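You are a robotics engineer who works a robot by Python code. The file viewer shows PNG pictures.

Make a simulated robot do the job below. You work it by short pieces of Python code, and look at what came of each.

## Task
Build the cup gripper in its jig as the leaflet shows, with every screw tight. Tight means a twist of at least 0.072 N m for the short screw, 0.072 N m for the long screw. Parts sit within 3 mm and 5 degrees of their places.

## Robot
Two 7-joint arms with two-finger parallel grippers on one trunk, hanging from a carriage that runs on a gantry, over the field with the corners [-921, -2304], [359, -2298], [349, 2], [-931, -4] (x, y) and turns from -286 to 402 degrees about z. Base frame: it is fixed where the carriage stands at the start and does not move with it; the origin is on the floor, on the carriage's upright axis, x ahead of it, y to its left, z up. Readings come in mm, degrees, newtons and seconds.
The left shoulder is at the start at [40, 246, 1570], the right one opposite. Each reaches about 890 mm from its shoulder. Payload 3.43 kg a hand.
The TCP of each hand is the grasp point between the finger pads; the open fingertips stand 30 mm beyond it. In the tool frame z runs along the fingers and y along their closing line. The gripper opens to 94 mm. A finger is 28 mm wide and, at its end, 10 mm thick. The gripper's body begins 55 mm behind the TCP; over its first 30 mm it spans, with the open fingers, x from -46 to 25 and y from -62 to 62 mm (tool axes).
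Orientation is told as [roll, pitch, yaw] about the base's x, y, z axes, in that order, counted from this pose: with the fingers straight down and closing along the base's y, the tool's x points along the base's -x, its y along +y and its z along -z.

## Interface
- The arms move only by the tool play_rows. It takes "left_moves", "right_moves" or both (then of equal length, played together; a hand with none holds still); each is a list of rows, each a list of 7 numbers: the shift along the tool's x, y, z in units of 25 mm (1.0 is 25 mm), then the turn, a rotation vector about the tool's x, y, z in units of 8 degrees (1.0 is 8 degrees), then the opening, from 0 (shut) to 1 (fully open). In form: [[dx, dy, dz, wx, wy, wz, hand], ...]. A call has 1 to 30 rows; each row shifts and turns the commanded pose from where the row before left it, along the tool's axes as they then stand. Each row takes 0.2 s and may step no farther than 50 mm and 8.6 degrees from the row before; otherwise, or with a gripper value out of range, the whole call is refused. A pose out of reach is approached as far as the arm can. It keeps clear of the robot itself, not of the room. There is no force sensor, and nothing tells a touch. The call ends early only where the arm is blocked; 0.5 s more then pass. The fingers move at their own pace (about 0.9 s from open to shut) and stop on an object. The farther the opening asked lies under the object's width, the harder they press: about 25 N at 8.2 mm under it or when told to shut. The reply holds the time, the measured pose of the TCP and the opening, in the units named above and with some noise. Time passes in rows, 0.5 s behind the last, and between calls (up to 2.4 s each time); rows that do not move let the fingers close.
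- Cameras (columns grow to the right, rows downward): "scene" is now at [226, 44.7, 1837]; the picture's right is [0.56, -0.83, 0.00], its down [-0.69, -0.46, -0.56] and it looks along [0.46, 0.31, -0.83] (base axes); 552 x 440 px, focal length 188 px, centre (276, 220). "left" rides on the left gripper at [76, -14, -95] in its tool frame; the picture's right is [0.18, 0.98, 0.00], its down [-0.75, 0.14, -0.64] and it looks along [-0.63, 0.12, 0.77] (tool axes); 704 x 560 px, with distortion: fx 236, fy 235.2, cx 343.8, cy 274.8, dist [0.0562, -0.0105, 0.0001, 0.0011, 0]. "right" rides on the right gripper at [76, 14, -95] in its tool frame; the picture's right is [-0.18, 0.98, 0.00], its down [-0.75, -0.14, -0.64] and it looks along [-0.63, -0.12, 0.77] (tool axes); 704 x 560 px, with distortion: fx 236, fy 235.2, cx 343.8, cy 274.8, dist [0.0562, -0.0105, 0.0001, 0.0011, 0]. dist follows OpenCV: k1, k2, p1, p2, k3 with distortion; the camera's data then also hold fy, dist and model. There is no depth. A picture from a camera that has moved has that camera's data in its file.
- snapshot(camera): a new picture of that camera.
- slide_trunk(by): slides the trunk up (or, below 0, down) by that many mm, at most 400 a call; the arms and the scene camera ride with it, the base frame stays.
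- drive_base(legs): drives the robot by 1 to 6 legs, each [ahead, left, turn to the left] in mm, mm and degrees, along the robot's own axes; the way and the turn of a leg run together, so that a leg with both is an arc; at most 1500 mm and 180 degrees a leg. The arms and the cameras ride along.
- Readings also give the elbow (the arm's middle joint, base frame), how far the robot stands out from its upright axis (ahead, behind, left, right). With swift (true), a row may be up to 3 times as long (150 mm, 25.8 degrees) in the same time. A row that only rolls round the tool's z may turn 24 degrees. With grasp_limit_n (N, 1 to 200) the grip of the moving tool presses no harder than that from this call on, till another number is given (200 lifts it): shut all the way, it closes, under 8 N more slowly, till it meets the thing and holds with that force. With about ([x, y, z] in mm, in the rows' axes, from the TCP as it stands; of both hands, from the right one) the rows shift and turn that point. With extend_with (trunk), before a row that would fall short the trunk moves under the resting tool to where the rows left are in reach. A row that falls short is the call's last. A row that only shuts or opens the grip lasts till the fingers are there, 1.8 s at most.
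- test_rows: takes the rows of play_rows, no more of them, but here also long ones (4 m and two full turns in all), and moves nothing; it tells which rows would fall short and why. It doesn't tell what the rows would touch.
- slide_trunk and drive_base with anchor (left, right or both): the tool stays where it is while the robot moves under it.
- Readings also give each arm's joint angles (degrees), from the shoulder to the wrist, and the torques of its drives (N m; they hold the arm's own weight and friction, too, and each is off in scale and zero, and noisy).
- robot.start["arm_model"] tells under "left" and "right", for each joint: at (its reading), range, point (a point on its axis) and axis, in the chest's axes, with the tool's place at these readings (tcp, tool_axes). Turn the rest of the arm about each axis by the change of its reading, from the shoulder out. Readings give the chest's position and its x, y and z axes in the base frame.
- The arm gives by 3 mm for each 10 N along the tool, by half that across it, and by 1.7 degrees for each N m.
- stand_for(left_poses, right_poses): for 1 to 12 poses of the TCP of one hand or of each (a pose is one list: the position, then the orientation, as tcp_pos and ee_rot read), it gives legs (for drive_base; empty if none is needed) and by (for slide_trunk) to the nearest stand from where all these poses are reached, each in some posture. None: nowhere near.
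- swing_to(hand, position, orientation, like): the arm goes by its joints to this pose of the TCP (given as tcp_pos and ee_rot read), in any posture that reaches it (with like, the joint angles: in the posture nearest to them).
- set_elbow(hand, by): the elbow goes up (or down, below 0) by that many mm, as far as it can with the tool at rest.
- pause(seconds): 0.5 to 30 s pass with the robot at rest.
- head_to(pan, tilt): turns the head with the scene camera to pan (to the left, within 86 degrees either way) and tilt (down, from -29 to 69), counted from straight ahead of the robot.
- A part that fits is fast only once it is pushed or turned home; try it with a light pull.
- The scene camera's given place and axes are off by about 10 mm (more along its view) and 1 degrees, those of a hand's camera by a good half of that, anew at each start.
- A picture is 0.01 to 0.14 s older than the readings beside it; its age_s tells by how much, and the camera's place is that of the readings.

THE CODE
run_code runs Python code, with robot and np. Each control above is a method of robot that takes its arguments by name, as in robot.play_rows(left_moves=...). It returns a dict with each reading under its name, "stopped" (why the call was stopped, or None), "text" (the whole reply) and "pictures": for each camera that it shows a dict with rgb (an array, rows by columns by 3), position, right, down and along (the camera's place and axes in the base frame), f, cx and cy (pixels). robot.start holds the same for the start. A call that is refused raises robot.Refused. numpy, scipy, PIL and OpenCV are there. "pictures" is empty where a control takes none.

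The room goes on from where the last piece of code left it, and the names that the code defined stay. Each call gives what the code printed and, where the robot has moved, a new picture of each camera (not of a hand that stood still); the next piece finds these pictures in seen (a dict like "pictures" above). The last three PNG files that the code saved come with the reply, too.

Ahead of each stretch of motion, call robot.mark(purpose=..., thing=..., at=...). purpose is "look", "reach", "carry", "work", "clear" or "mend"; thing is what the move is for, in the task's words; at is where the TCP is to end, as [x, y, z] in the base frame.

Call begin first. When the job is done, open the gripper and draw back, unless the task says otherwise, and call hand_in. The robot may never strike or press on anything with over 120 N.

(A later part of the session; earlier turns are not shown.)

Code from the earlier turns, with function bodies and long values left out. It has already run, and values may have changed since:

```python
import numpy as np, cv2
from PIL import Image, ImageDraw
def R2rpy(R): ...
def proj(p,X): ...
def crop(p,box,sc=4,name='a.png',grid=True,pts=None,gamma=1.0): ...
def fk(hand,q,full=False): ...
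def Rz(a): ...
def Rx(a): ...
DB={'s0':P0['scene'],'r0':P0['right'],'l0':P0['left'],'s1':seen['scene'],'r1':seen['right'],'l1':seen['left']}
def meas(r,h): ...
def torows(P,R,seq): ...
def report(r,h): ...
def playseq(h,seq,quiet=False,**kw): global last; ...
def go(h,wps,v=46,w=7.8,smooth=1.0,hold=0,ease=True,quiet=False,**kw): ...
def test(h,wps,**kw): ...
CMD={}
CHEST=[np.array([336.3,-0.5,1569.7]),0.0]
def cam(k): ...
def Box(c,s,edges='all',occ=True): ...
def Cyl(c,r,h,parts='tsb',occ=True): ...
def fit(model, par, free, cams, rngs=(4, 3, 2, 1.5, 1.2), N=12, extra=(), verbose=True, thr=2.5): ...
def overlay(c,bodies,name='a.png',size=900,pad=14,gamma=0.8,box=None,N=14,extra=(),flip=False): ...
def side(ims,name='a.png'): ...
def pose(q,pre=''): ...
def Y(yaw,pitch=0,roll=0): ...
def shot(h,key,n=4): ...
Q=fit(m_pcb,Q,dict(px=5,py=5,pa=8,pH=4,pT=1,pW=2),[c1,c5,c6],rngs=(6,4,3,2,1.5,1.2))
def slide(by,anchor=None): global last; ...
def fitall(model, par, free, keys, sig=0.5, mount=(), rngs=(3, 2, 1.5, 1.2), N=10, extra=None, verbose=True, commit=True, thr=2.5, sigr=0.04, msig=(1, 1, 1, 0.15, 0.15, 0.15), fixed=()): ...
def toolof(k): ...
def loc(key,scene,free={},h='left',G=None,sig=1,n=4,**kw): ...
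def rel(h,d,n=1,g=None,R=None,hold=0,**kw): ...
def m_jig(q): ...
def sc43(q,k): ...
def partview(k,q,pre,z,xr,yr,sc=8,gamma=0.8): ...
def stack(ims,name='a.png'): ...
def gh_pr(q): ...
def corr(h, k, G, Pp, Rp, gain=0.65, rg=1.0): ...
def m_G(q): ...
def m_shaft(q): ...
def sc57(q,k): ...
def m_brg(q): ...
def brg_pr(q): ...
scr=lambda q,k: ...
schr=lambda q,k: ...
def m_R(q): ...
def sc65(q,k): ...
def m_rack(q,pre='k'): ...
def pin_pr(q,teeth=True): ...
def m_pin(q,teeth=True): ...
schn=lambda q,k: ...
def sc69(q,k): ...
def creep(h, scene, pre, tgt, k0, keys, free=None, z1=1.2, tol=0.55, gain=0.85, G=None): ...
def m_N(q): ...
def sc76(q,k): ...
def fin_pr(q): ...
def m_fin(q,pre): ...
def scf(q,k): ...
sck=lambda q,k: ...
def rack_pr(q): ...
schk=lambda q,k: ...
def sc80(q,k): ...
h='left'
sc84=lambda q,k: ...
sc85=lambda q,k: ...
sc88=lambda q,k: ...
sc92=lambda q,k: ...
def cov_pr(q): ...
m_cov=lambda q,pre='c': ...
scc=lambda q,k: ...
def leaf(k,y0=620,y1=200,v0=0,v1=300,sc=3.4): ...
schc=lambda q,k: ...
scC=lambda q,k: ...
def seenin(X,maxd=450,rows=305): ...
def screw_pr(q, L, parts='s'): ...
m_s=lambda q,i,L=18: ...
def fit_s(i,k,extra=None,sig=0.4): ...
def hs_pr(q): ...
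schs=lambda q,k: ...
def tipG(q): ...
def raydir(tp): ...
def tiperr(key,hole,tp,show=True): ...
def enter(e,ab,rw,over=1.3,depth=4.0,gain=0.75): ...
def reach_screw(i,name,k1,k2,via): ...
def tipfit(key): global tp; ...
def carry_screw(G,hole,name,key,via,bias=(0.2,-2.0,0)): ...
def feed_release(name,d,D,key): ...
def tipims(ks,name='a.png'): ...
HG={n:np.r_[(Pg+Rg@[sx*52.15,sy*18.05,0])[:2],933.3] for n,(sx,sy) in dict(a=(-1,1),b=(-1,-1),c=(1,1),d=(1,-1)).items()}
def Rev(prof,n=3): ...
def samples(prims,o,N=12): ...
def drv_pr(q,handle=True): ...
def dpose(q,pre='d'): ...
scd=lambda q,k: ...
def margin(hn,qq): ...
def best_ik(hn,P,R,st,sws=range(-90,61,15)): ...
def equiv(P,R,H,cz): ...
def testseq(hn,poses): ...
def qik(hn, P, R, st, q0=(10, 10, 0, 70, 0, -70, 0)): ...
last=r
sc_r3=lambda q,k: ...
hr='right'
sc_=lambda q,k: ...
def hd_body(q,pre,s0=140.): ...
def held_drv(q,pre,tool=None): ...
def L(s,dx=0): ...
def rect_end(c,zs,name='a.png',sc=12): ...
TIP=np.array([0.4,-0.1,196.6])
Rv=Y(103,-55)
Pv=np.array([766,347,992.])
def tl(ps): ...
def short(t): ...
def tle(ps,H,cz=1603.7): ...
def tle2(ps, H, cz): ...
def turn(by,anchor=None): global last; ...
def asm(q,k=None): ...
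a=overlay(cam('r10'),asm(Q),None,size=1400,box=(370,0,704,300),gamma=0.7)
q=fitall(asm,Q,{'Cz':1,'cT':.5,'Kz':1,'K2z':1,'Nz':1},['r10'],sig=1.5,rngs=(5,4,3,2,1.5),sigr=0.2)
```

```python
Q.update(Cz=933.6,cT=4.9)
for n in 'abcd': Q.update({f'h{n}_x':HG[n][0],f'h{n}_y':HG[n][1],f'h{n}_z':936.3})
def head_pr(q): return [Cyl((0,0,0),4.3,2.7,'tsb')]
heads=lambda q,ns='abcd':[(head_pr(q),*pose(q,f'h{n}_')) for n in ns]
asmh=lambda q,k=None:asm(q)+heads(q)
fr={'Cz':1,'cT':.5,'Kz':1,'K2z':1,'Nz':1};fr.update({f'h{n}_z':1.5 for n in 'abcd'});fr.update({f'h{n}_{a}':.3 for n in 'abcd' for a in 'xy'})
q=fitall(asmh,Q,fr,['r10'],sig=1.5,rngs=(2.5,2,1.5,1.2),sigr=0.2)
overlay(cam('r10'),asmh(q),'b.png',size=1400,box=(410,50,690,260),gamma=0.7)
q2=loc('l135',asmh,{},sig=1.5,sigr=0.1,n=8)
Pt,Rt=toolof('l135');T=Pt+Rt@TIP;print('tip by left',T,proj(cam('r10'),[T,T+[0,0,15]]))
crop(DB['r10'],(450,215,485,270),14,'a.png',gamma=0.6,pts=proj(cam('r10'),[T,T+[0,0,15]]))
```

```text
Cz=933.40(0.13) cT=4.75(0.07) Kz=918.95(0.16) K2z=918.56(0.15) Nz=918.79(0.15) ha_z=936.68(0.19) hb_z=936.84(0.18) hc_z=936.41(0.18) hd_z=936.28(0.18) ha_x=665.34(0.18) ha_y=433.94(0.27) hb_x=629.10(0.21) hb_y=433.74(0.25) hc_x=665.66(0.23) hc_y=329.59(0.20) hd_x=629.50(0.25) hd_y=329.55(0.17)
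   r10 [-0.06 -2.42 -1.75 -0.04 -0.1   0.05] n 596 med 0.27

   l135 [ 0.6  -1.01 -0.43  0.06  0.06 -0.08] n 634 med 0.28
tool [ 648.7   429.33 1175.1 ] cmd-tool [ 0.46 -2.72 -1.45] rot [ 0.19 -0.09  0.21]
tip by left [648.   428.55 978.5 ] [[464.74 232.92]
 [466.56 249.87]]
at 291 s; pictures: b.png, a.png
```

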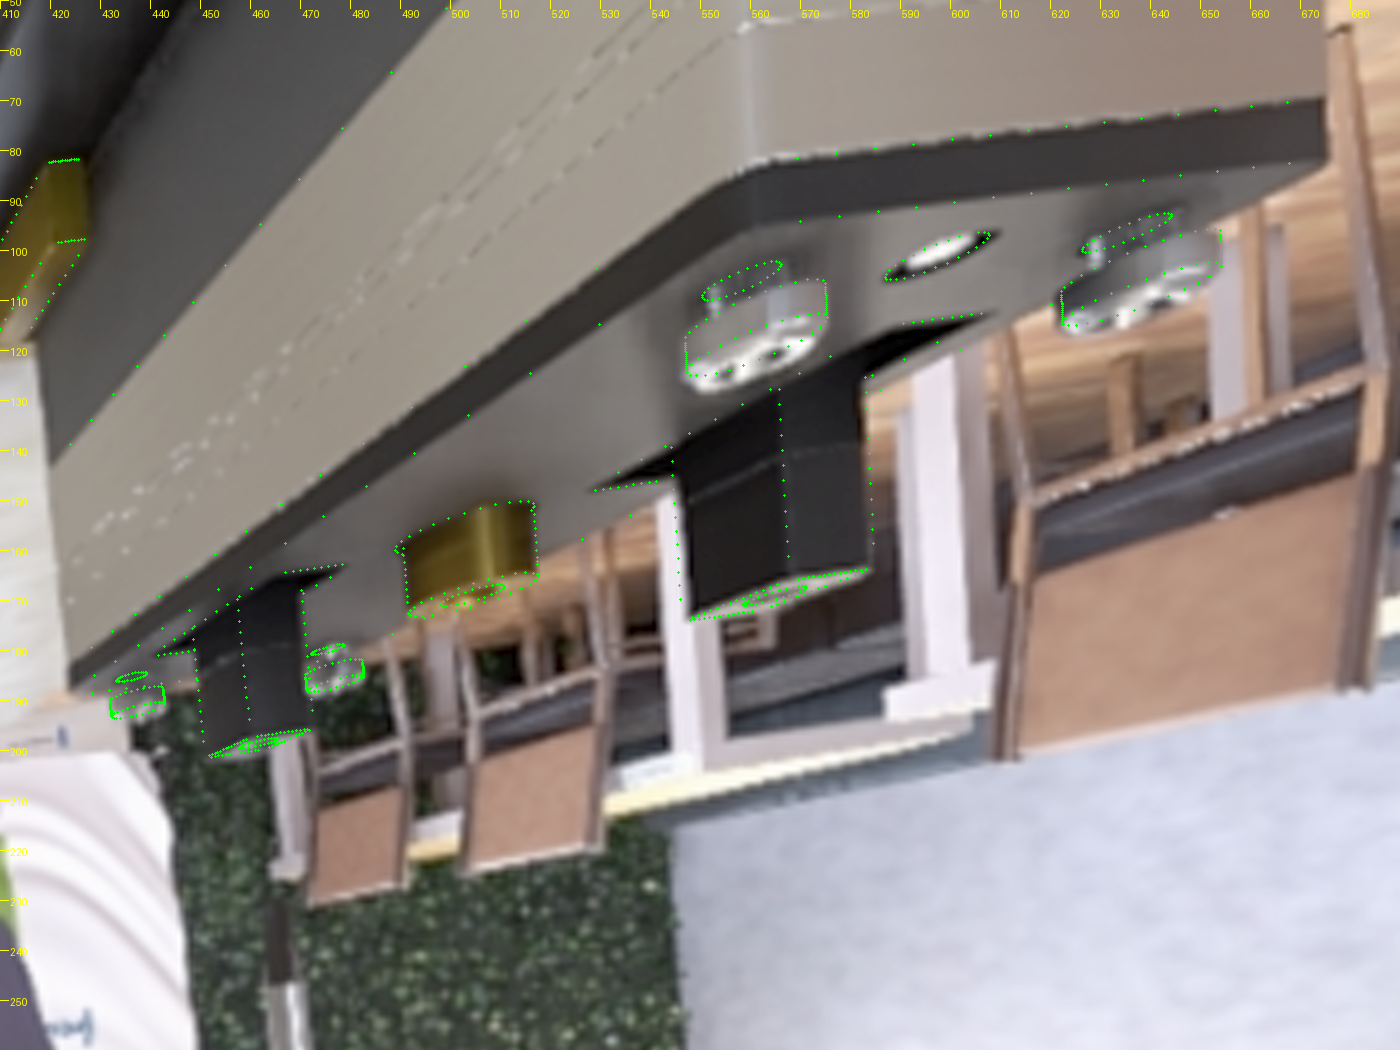

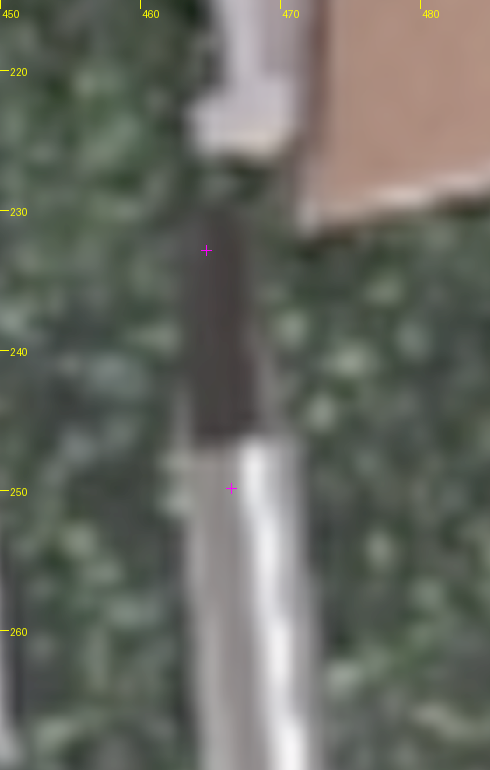

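```python
for k_ in fr: Q[k_]=q[k_]
TIP=np.array([0.0,-0.1,199.3])
RV=DB['r10']['tool']
def rshot(key,n=6):
    shot(hr,key,n);DB[key]['tool']=RV;return cam(key)
def hpos(n): return np.array([Q[f'h{n}_x'],Q[f'h{n}_y'],Q[f'h{n}_z']])
YAW=2.8
Tc=np.r_[HG['c'][:2]-[0.1,0.2],944.0]
BI=np.array([0.9,-2.0,-1.2])
robot.mark(purpose='work',thing='long screw',at=[float(Tc[0]),float(Tc[1]),1136])
wl=[([664,345,1170],Y(YAW),0,35),(Tc+[0,0,199.3]+BI,Y(YAW),0,15)]
r=test(h,wl);assert 'every row' in r['text']
go(h,wl,hold=3)
q2=loc('l136',asmh,{},sig=1.5,sigr=0.1,n=6)
Pt,Rt=toolof('l136');T=Pt+Rt@TIP;print('tip by left',T,T-Tc)
c=rshot('r11')
side([crop(DB['r11'],(525,90,600,190),8,None,gamma=0.7,pts=proj(c,[T,T+[0,0,15],Tc,Tc-[0,0,4]])),crop(DB['l136'],(325,150,360,190),20,None,gamma=0.7,pts=proj(cam('l136'),[T,Tc-[0,0,4]]))],'a.png')
```

```text
6 rows: every row is in reach
left t=293.1 stop=None P=[ 665.4  331.8 1143.2] rpy=[-0.2, -0.1, 2.8] gap=29.0 dP=[-1.18  4.2   1.1 ] dR=[-0.19 -0.11 -0.  ]
   q=[17.9, -8.4, -37.3, 78.2, 31.4, -98.8, -36.6] tq=[12.79, -10.98, 0.68, 11.02, -0.02, -0.09, 0.04] chestz=1625.1

   l136 [-0.   -0.58 -0.61 -0.06  0.04 -0.09] n 652 med 0.28
tool [ 665.2   330.51 1143.22] cmd-tool [ 1.38 -2.91 -1.12] rot [ 0.33 -0.07  0.11]
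tip by left [664.95 329.26 943.92] [-0.73 -0.34 -0.08]
at 293 s; pictures: scene, left, a.png
```

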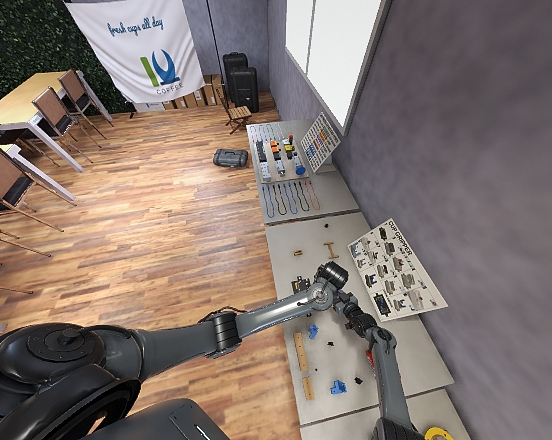

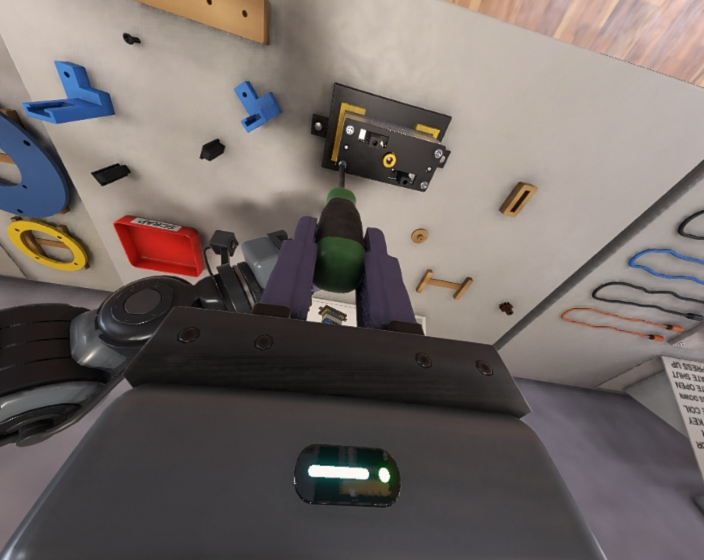

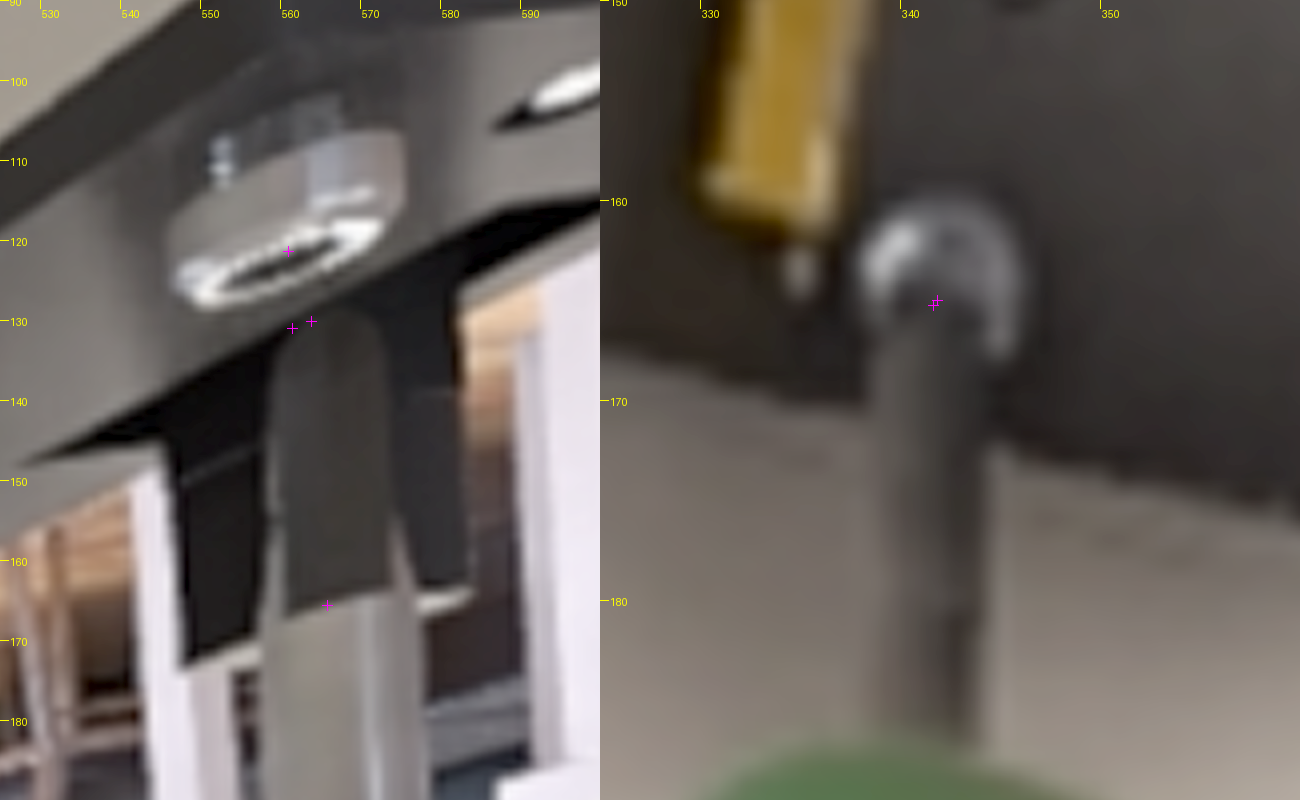

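```python
TIP=np.array([0.0,-0.6,199.3])
P0,Rc,g=CMD[h]
seq=[(P0+[0.65,0.75,dz],Rc,0) for dz in(-1.5,-3.5,-5.5,-7.5)]
playseq(h,seq+[seq[-1]]*2)
c=rshot('r12')
def scview(keys,n='c',name='a.png',box=(530,92,595,178),sc=7):
    ims=[]
    for k in keys:
        im=crop(DB[k],box,sc,None,gamma=0.7);ImageDraw.Draw(im).text((40,25),k,fill=(255,0,0));ims.append(im)
    side(ims,name)
scview(['r11','r12'])
```

```text
left t=294.4 stop=None P=[ 666.4  331.1 1137.7] rpy=[-0.2, -0.1, 2.8] gap=29.0 dP=[-0.83  2.75  3.1 ] dR=[-0.19 -0.11 -0.  ]
   q=[17.8, -8.9, -36.7, 77.0, 31.1, -97.6, -36.8] tq=[11.59, -11.18, 0.25, 10.37, -0.06, 0.09, 0.06] chestz=1625.2
at 294 s; pictures: scene, left, a.png
```

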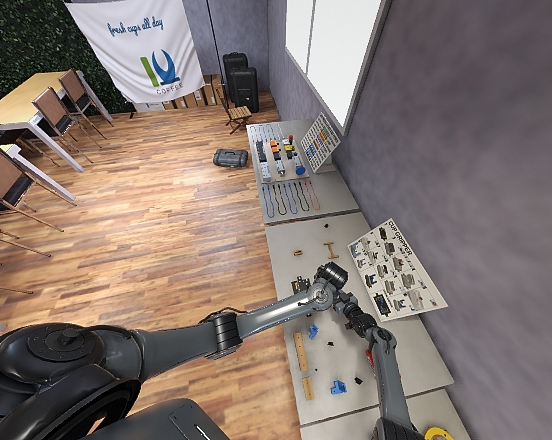

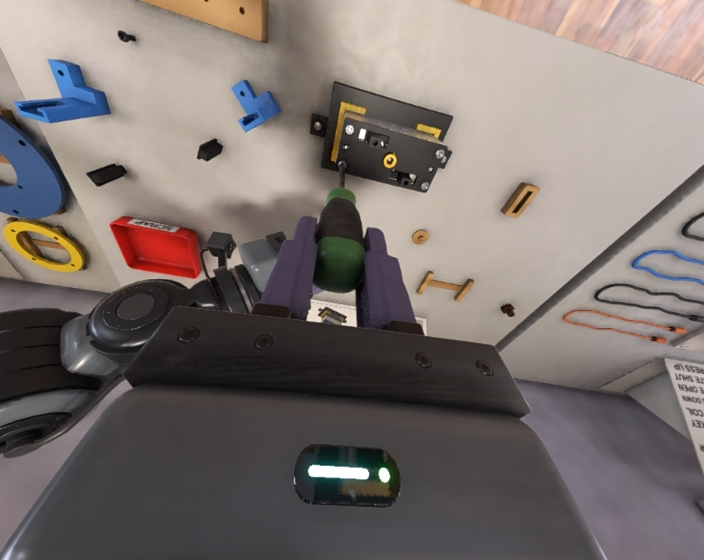

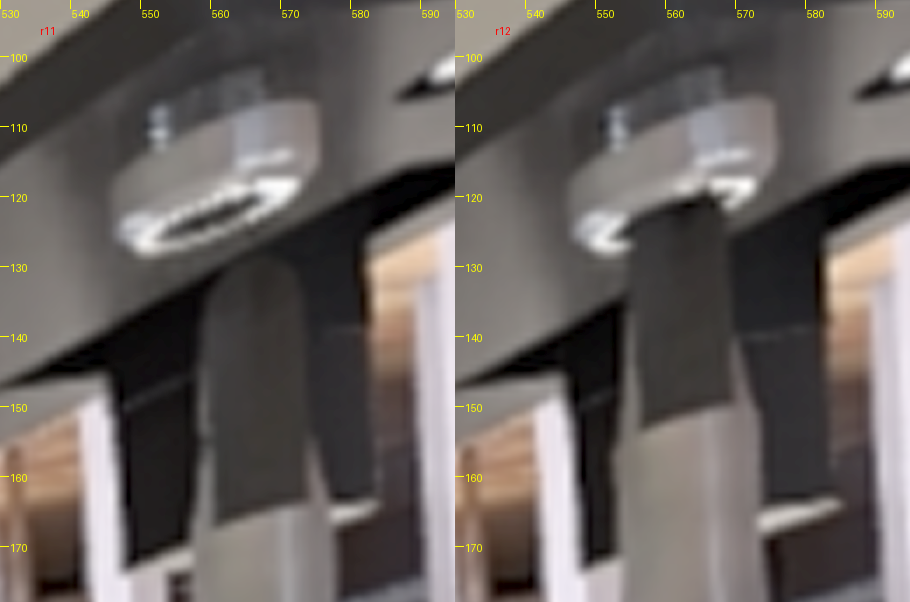

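```python
def rollseq(P,R,deg,step=22.):
    n=int(np.ceil(abs(deg)/step));return [(P,R@Rz(deg*(i+1)/n),0) for i in range(n)]   # deg>0: clockwise from above
def st_(): 
    print('j',last['left_joint angles'],'tq',last['left_joint torques'],'dz',round(last['left_tcp_pos'][2]-CMD[h][0][2],1),'yaw',last['left_ee_rot'],'cmd',R2rpy(CMD[h][1])[2].round(1),'gap',last['left_finger_gap'])
P0,Rc,g=CMD[h]
seq=rollseq(P0,Rc,120,20)
r=robot.test_rows(left_moves=torows(P0,Rc,seq));print(r['text']);assert 'every row' in r['text']
playseq(h,seq,quiet=True);st_()
rshot('r13');scview(['r11','r12','r13'])
```

```text
every row is in reach
j [15.8, -9.5, -28.3, 78.8, -3.5, -97.7, -130.4] tq [12.55, -10.83, 0.59, 10.73, -0.07, 0.59, 0.02] dz 2.8 yaw [-0.3, -0.4, -117.5] cmd -117.2 gap 29.0
at 296 s; pictures: scene, left, a.png
```

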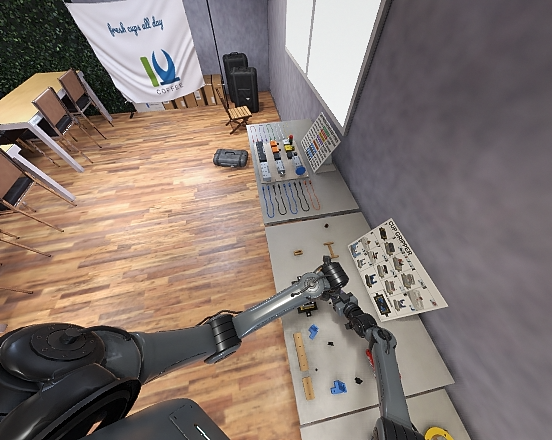

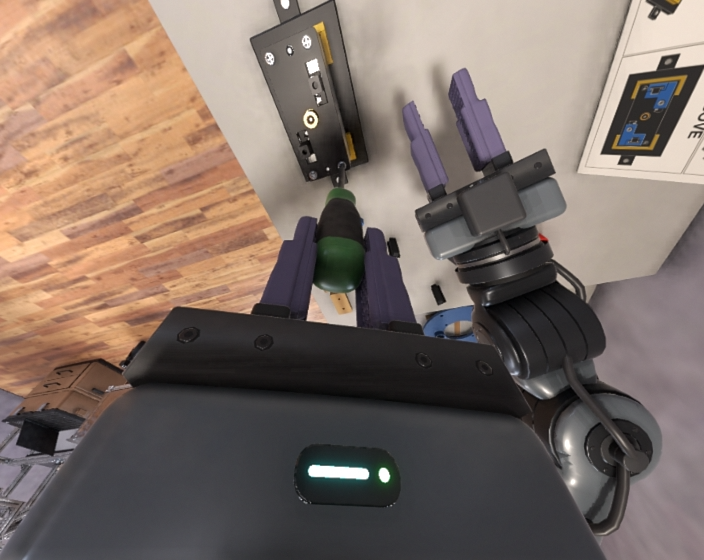

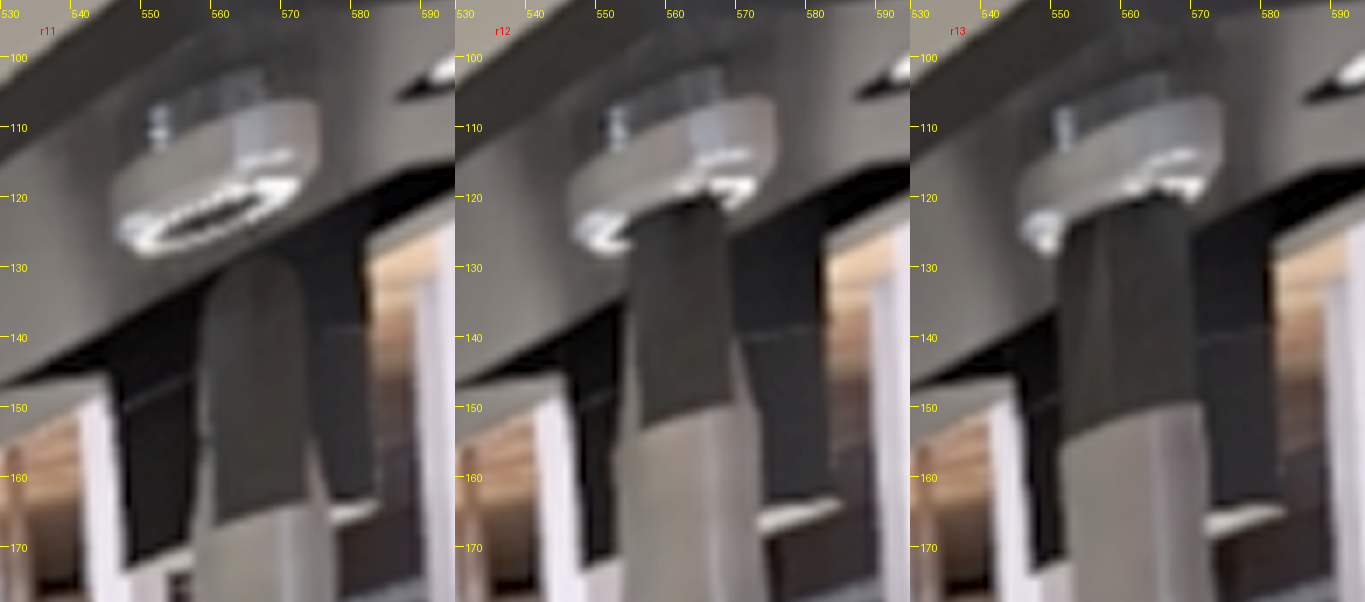

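```python
def headz(key,n):
    DB[key]['tool']=RV
    def sc(q,k):
        P,R=pose(q,f'h{n}_');return [([Cyl((0,0,0),4.3,2.7,'sb')],P,R)]
    q=fit(lambda q:sc(q,0),Q,{f'h{n}_z':1.0,f'h{n}_x':.15,f'h{n}_y':.15},[cam(key)],rngs=(2.5,2,1.5,1.2),verbose=False,thr=1.5)
    print(key,'head above cover %.2f'%(q[f'h{n}_z']-Q['Cz']),'xy',round(q[f'h{n}_x'],2),round(q[f'h{n}_y'],2));return q[f'h{n}_z']
for k in('r11','r12','r13'): headz(k,'c')
def cycle(back=270,fwd=270,lift=5.0,sink=0.0,dxy=(0,0),dry=False):
    P0,Rc,g=CMD[h];P1=P0+[dxy[0],dxy[1],lift];P2=P0+[dxy[0],dxy[1],-sink]
    seq=[(P0+[0,0,lift*0.7],Rc,0),(P1,Rc,0)]+rollseq(P1,Rc,-back,23.5);R1=seq[-1][1]
    seq+=[(P1*0.4+P2*0.6,R1,0),(P2,R1,0)]+(rollseq(P2,R1,fwd,23) if fwd else [])
    r=robot.test_rows(left_moves=torows(P0,Rc,seq))
    if dry or 'every row' not in r['text']: print(len(seq),r['text']);return False
    playseq(h,seq,quiet=True);st_();return True
cycle(270,270,sink=0.5)
rshot('r14');headz('r14','c');scview(['r12','r13','r14'])
```

```text
r11 head above cover 3.04 xy 665.69 329.58
r12 head above cover 3.01 xy 665.64 329.51
r13 head above cover 2.90 xy 665.89 329.68
28 left hand would fall short: row 13, 28 (row 13: the arm would meet the robot's body; short by 0.0 mm and 22.0 degrees; another posture of the arm reaches the last pose; with extend_with the robot looks for a place from which the rows are in reach)
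r14 head above cover 2.92 xy 665.95 329.64
at 296 s; pictures: scene, a.png
```

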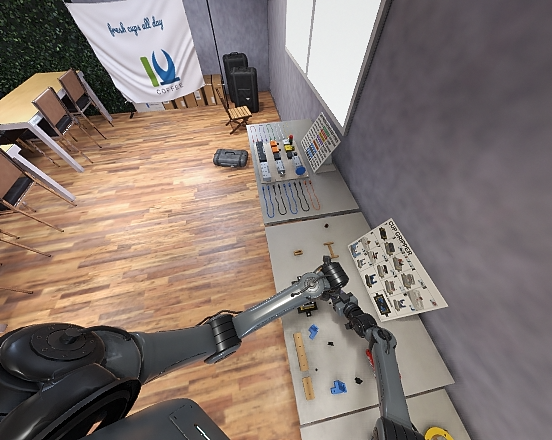

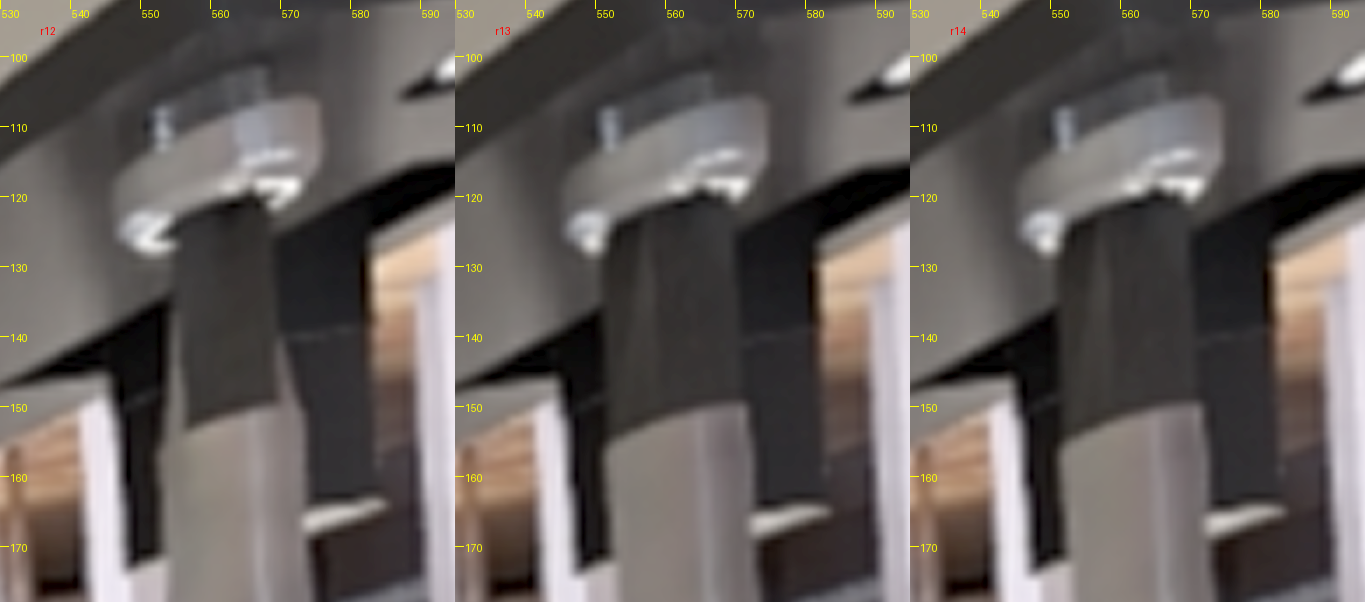

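```python
def mkcycle(pre,back,fwd,lift=5.0,sink=0.5,sb=23.5,sf=23,dxy=(0,0)):
    P0,Rc,g=CMD[h];seq=rollseq(P0,Rc,pre,sf) if pre else [];R_=seq[-1][1] if seq else Rc
    P1=P0+[dxy[0],dxy[1],lift];P2=P0+[dxy[0],dxy[1],-sink]
    seq+=[(P0+[0,0,lift*0.7],R_,0),(P1,R_,0)]+rollseq(P1,R_,-back,sb);R1=seq[-1][1]
    seq+=[(P1*0.4+P2*0.6,R1,0),(P2,R1,0)]+(rollseq(P2,R1,fwd,sf) if fwd else [])
    return seq
def tst(seq): return short(robot.test_rows(left_moves=torows(CMD[h][0],CMD[h][1],seq[:30]))['text'])
for a in[(0,180,180),(0,180,225),(0,225,225),(45,270,270),(45,225,225),(0,270,0),(0,270,180)]:
    s=mkcycle(*a);print(a,len(s),tst(s))
print(tst(mkcycle(0,270,0,sb=12)))
print(tst(rollseq(*CMD[h][:2],120,10)))
```

```text
(0, 180, 180) 20 row 11 (row 11: the arm would meet the robot's body; short by 3.0 mm and 0.0 degrees
(0, 180, 225) 22 row 11, 22 (row 11: the arm would meet the robot's body; short by 3.0 mm and 0.0 degrees
(0, 225, 225) 24 row 13 (row 13: the arm would meet the robot's body; short by 4.0 mm and 0.0 degrees
(45, 270, 270) 30 row 2, 3, 4, 17, 30 (row 2: the arm would meet the robot's body; short by 0.0 mm and 3.0 degrees
(45, 225, 225) 26 row 2, 3, 4, 15, 26 (row 2: the arm would meet the robot's body; short by 0.0 mm and 3.0 degrees
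(0, 270, 0) 16 row 13 (row 13: the arm would meet the robot's body; short by 0.0 mm and 22.0 degrees
(0, 270, 180) 24 row 13 (row 13: the arm would meet the robot's body; short by 0.0 mm and 22.0 degrees
row 26 (row 26: the arm would meet the robot's body; short by 4.0 mm and 0.0 degrees
row 5, 6, 7, 8, 9, 10, 11, 12 (row 5: the arm would meet the robot's body; short by 0.0 mm and 9.0 degrees
at 296 s; pictures: scene
```

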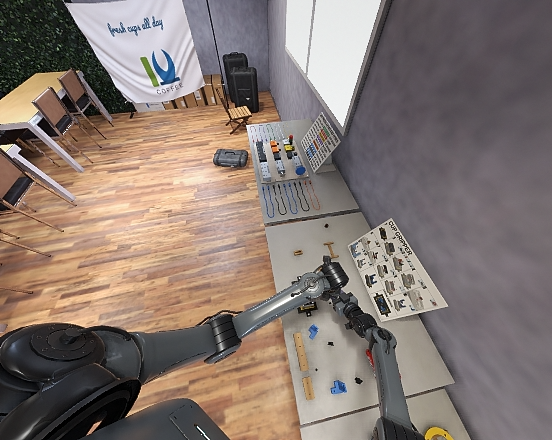

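```python
def tst_eq(seq,H):
    s=[(*equiv(P,R,H,last['chest position'][2]),0) for P,R,g in seq]
    return short(robot.test_rows(left_moves=torows(CMD[h][0],CMD[h][1],s[:30]))['text'])
for H_ in(42,38,34):
    for a in[(0,270,270),(25,270,270)]:
        print(H_,a,tst_eq(mkcycle(*a),H_))
    for dy in(0,-30):
        qq,e=qik('right',Pv+[0,dy,0],Rv,(336.6,0.1,1625.2,H_),last['right_joint angles'])
        P,R=equiv(Pv+[0,dy,0],Rv,H_,last['chest position'][2])
        print('  right',dy,qq.round(),round(e,1),short(testseq(hr,[(P,R)])))
```

```text
42 (0, 270, 270) row 9, 10, 11, 12, 13, 14, 15, 16, 17, 18, 19, 20, 21 (row 9: the arm would meet the robot's body; short by 0.0 mm and 15.0 degrees
42 (25, 270, 270) row 12, 13, 14, 15, 16, 17, 18, 19, 20, 21, 22 (row 12: the arm would meet the robot's body; short by 0.0 mm and 13.0 degrees
  right 0 [ 39.  11. -87.  35.  -7.  22.  43.] 0.1 ok
  right -30 [ 32.  16. -65.  42. -20.  16.  24.] 0.0 ok
38 (0, 270, 270) row 9, 10, 11, 12, 13, 14, 15, 16, 17, 18, 19, 20, 21, 22 (row 9: the arm would meet the robot's body; short by 0.0 mm and 25.0 degrees
38 (25, 270, 270) row 12, 13, 14, 15, 16, 17, 18, 19, 20, 21, 22, 23 (row 12: the arm would meet the robot's body; short by 0.0 mm and 22.0 degrees
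  right 0 [ 42.   3. -99.  24.  -1.  27.  53.] 0.2 ok
  right -30 [ 41.  12. -96.  38.  -2.  23.  49.] 0.0 ok
34 (0, 270, 270) row 8, 9, 10, 11, 12, 13, 14, 15, 16, 17, 18, 19, 20, 21, 22 (row 8: the arm would meet the robot's body; short by 0.0 mm and 8.0 degrees
34 (25, 270, 270) row 11, 12, 13, 14, 15, 16, 17, 18, 19, 20, 21, 22, 23 (row 11: the arm would meet the robot's body; short by 0.0 mm and 7.0 degrees
  right 0 [  42.   -6. -104.   12.   -0.   33.   55.] 5.6 row 1 (row 1: the arm is stretched; short by 10.0 mm and 1.0 degrees; the last pose is in reach with the trunk moved by -50.0 mm
  right -30 [  43.    4. -101.   29.   -1.   27.   51.] 0.1 ok
at 296 s; pictures: scene
```

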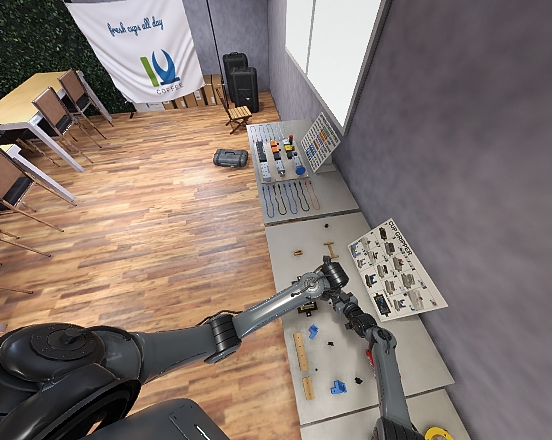

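```python
for a in[(15,180,180),(23,180,180),(30,180,180),(0,150,180),(23,200,200)]:
    s=mkcycle(*a);print(a,len(s),tst(s))
def tst_mv(seq,back,H):
    c=np.array([336.4,-0.4,0]);c2=c-Rz(CHEST[1])@[back,0,0]
    s=[(Rz(CHEST[1]-H)@(P-c2)+c,Rz(CHEST[1]-H)@R,0) for P,R,g in seq]
    s=[(s[0][0],CMD[h][1],0)]+s
    return short(robot.test_rows(left_moves=torows(CMD[h][0],CMD[h][1],s[:30]))['text'])
for back,H_ in((30,43),(45,42),(60,42)):
    print(back,H_,tst_mv(mkcycle(0,270,270),back,H_))
```

```text
(15, 180, 180) 21 row 12 (row 12: the arm would meet the robot's body; short by 3.0 mm and 0.0 degrees
(23, 180, 180) 21 ok
(30, 180, 180) 22 row 13 (row 13: the arm would meet the robot's body; short by 4.0 mm and 0.0 degrees
(0, 150, 180) 19 row 10 (row 10: the arm would meet the robot's body; short by 3.0 mm and 0.0 degrees
(23, 200, 200) 23 row 13 (row 13: the arm would meet the robot's body; short by 4.0 mm and 0.0 degrees
30 43 ok
45 42 ok
60 42 ok
at 296 s; pictures: scene
```

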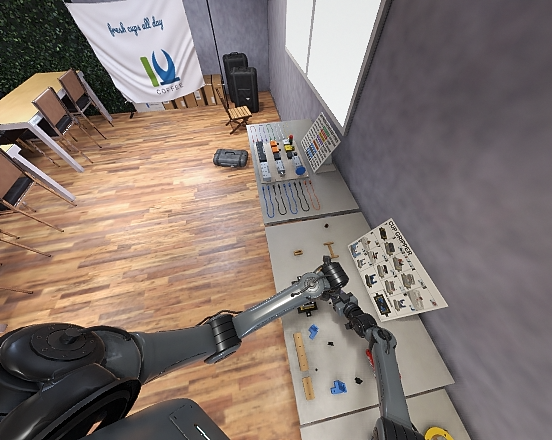

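```python
rel(h,(0,0,12),2,quiet=True)
def drive(leg,anchor=None):
    global last
    H0=CHEST[1];c0=CHEST[0].copy()
    p0={hn:meas(last,hn) for hn in CMD}
    r=robot.drive_base(legs=[leg],**({'anchor':anchor} if anchor else {}));last=r
    H1=np.degrees(np.arctan2(r['chest axes'][0][1],r['chest axes'][0][0]));CHEST[1]=H1
    est=[np.array(r['chest position'][:2])]
    for hn in CMD: est.append((np.array(r[hn+'_tcp_pos'])-Rz(H1)@fk(hn,r[hn+'_joint angles'])[0])[:2])
    print('chest estimates',est)
    CHEST[0]=np.r_[0.5*est[0]+0.25*(est[1]+est[2]),c0[2]]
    for hn in CMD:
        if anchor not in(hn,'both'):
            CMD[hn][0]=Rz(H1-H0)@(CMD[hn][0]-c0)+CHEST[0];CMD[hn][1]=Rz(H1-H0)@CMD[hn][1]
        report(r,hn)
    print('heading',H1,CHEST,r['stopped'])
drive([-60,0,-3],anchor='left')
shot(hr,'r15',8);DB['r15']['sig']=2
q=fitall(asmh,Q,{},['r15'],sig=2,rngs=(5,4,3,2,1.5,1.2),sigr=0.15)
overlay(cam('r15'),asmh(Q),'a.png',size=1300,gamma=0.7,pad=30)
```

```text
chest estimates [array([295.9, -42.8]), array([294.87, -41.18]), array([295.52, -42.68])]
left t=299.2 stop=None P=[ 667.8  332.8 1150.1] rpy=[0.0, -0.1, -117.5] gap=29.0 dP=[0.57 4.45 3.5 ] dR=[-0.09  0.05 -0.3 ]
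   q=[23.8, -10.8, -21.6, 69.9, -4.8, -96.0, -131.8] tq=[14.9, -10.37, 0.08, 10.98, 0.03, 0.0, 0.04] chestz=1624.8
right t=299.2 stop=None P=[740.5 281.3 991.5] rpy=[0.0, -54.8, 99.7] gap=30.0 dP=[-1.61 -1.62 -0.5 ] dR=[-0.2  -0.03 -0.39]
   q=[24.6, 5.4, -18.8, 32.9, -40.6, -0.7, -14.2] tq=[16.95, -0.5, 1.48, 5.26, -0.41, 0.59, -0.11] chestz=1624.8
heading 43.14820986764248 [array([ 295.55,  -42.37, 1625.9 ]), np.float64(43.14820986764248)] None

   r15 [-1.47 -2.64 -2.14  0.14 -0.02 -0.02] n 723 med 0.32
at 299 s; pictures: scene, right, left, a.png
```

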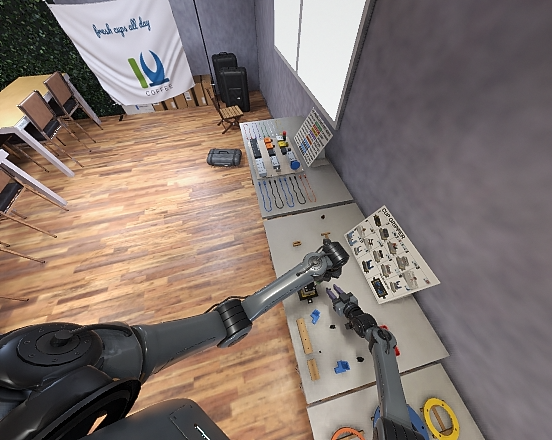

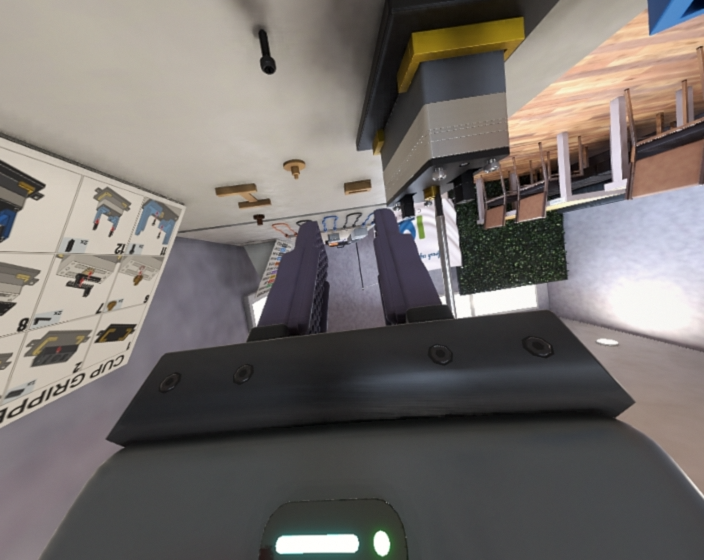

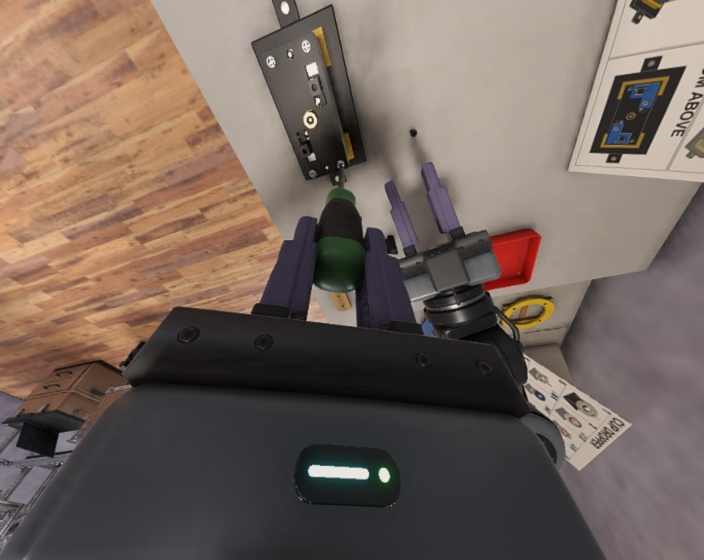

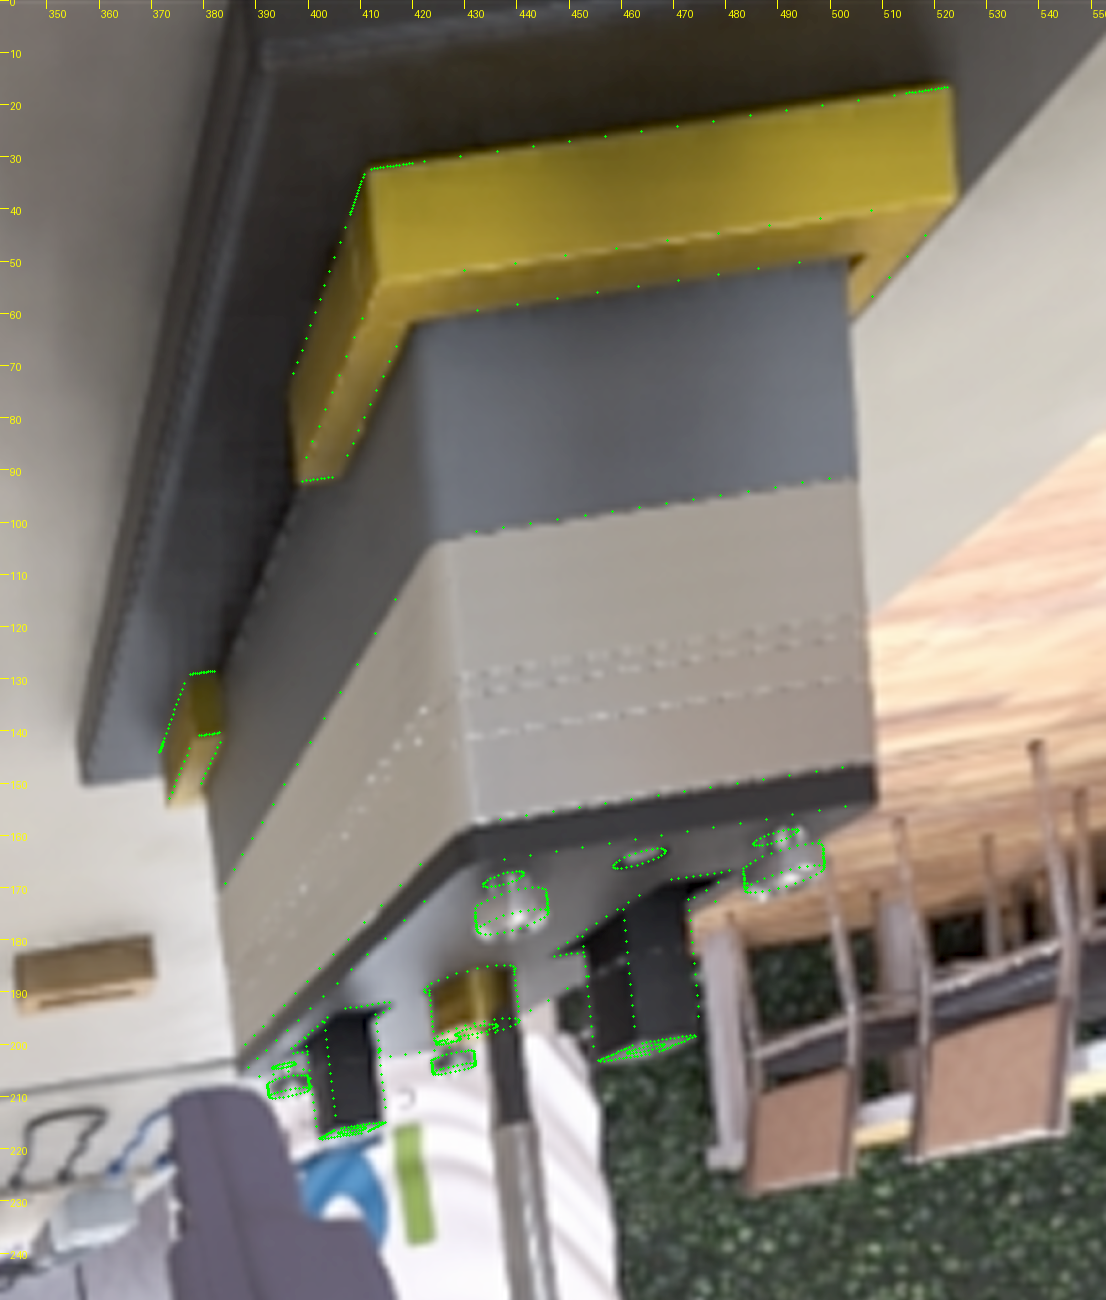

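```python
RV=DB['r15']['tool']
def tipmeas(kl,kr,tgt,show=True):
    shot(h,kl,4);fitall(asmh,Q,{},[kl],sig=1.5,sigr=0.08,verbose=0,rngs=(3,2,1.5,1.2))
    Pt,Rt=toolof(kl);T=Pt+Rt@TIP;c=rshot(kr,4)
    # right camera: fit the shaft and the end of its dark part
    def m(q):
        P=np.array([q['x'],q['y'],q['z']]);return [([Rev([(18,2.45),(55,2.45)],14),Cyl((0,0,14),2.3,1,'f',False)],P,Rt@Rx(180))]
    v=T-c['position'];v[2]=0;v/=np.linalg.norm(v);n_=np.array([-v[1],v[0],0])
    q=fit(lambda q:m(dict(zip('xyz',T+n_*q['s']+[0,0,q['z']]))),{'s':0.,'z':0.},{'s':2,'z':2},[c],rngs=(3,2,1.5),verbose=False,thr=1.5)
    T2=T+n_*q['s']+[0,0,q['z']]
    print('tip L',T-tgt,'R corr s=%.2f z=%.2f'%(q['s'],q['z']),'->',T2-tgt,'cmd-tip',CMD[h][0]-[0,0,TIP[2]]-T2)
    if show:
        uv=proj(c,tgt)[0];box=(uv[0]-22,uv[1]-16,uv[0]+22,uv[1]+50)
        side([overlay(c,m(dict(zip('xyz',T2))),None,size=700,box=box,gamma=0.7),crop(DB[kl],(325,150,360,185),20,None,gamma=0.7,pts=proj(cam(kl),[T2,np.r_[tgt[:2],Q['hc_z']+3.3]]))],'a.png')
    return T2
HT={n:np.r_[HG[n][:2]-[0.1,0.2],940.0] for n in 'abcd'}
T=tipmeas('l137','r16',HT['c'],show=False)
P0,Rc,g=CMD[h];d=HT['c']+[0,0,4]-T
seq=[(P0+d,Rc,0)]+rollseq(P0+d,Rc,-270,23.5)
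print(tst(seq));assert tst(seq)=='ok'
playseq(h,seq+[seq[-1]],quiet=True);st_()
T=tipmeas('l138','r17',HT['c'])
```

```text
tip L [ 1.98  1.82 11.28] R corr s=-0.41 z=-1.21 -> [ 2.35  2.   10.07] cmd-tip [-0.8  -3.25 -2.77]
ok
j [26.2, -12.9, -30.3, 64.2, 45.1, -94.5, 96.6] tq [15.56, -10.16, 0.09, 10.9, 0.03, -0.08, 0.0] dz 3.8 yaw [0.3, 0.2, 152.1] cmd 152.8 gap 29.0
tip L [-0.98 -2.05  3.88] R corr s=0.10 z=0.62 -> [-1.07 -2.09  4.5 ] cmd-tip [ 0.27 -1.16 -3.27]
at 302 s; pictures: scene, left, a.png
```

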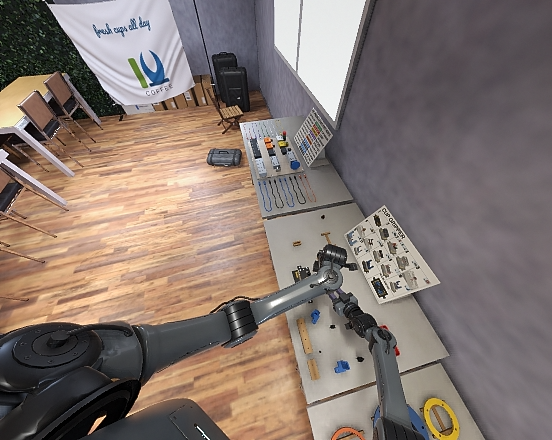

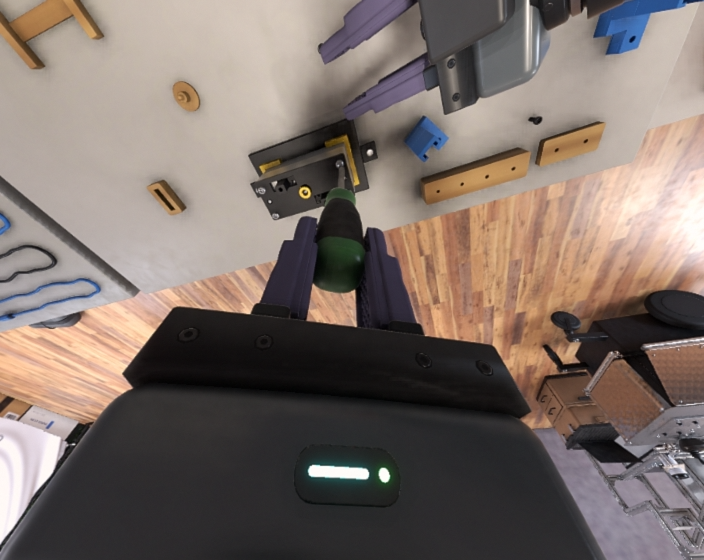

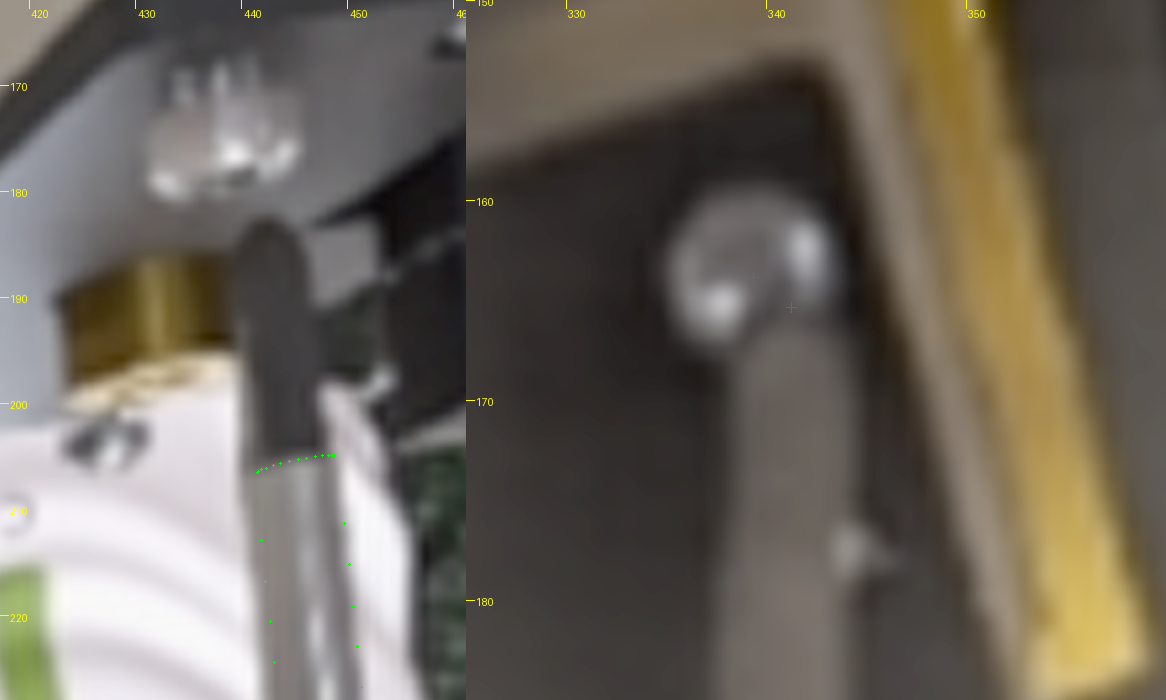

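```python
P0,Rc,g=CMD[h];d=HT['c']-T;d[:2]*=0.85
P2=P0+[d[0],d[1],d[2]-2.0-1.9]
seq=[(P0+[d[0],d[1],-1.5],Rc,0),(P0*0.3+P2*0.7+[0.3*d[0],0.3*d[1],0],Rc,0),(P2,Rc,0),(P2,Rc,0)]+rollseq(P2,Rc,270,23)
print(tst(seq));assert tst(seq)=='ok'
playseq(h,seq,quiet=True);st_()
rshot('r18');headz('r17','c');headz('r18','c')
def hview(keys,n,name='a.png',sc=9):
    uv=proj(cam(keys[-1]),HT[n])[0].round();scview(keys,n,name,(uv[0]-20,uv[1]-18,uv[0]+20,uv[1]+36),sc)
hview(['r17','r18'],'c')
```

```text
ok
j [38.4, -7.3, -21.1, 49.0, -74.2, -81.8, -66.1] tq [15.16, -5.65, 1.6, 8.41, 0.04, 0.22, 0.01] dz 4.0 yaw [0.0, -0.5, -117.9] cmd -117.2 gap 29.0
r17 head above cover 3.18 xy 666.13 329.6
r18 head above cover 2.20 xy 665.85 329.62
at 306 s; pictures: scene, left, a.png
```

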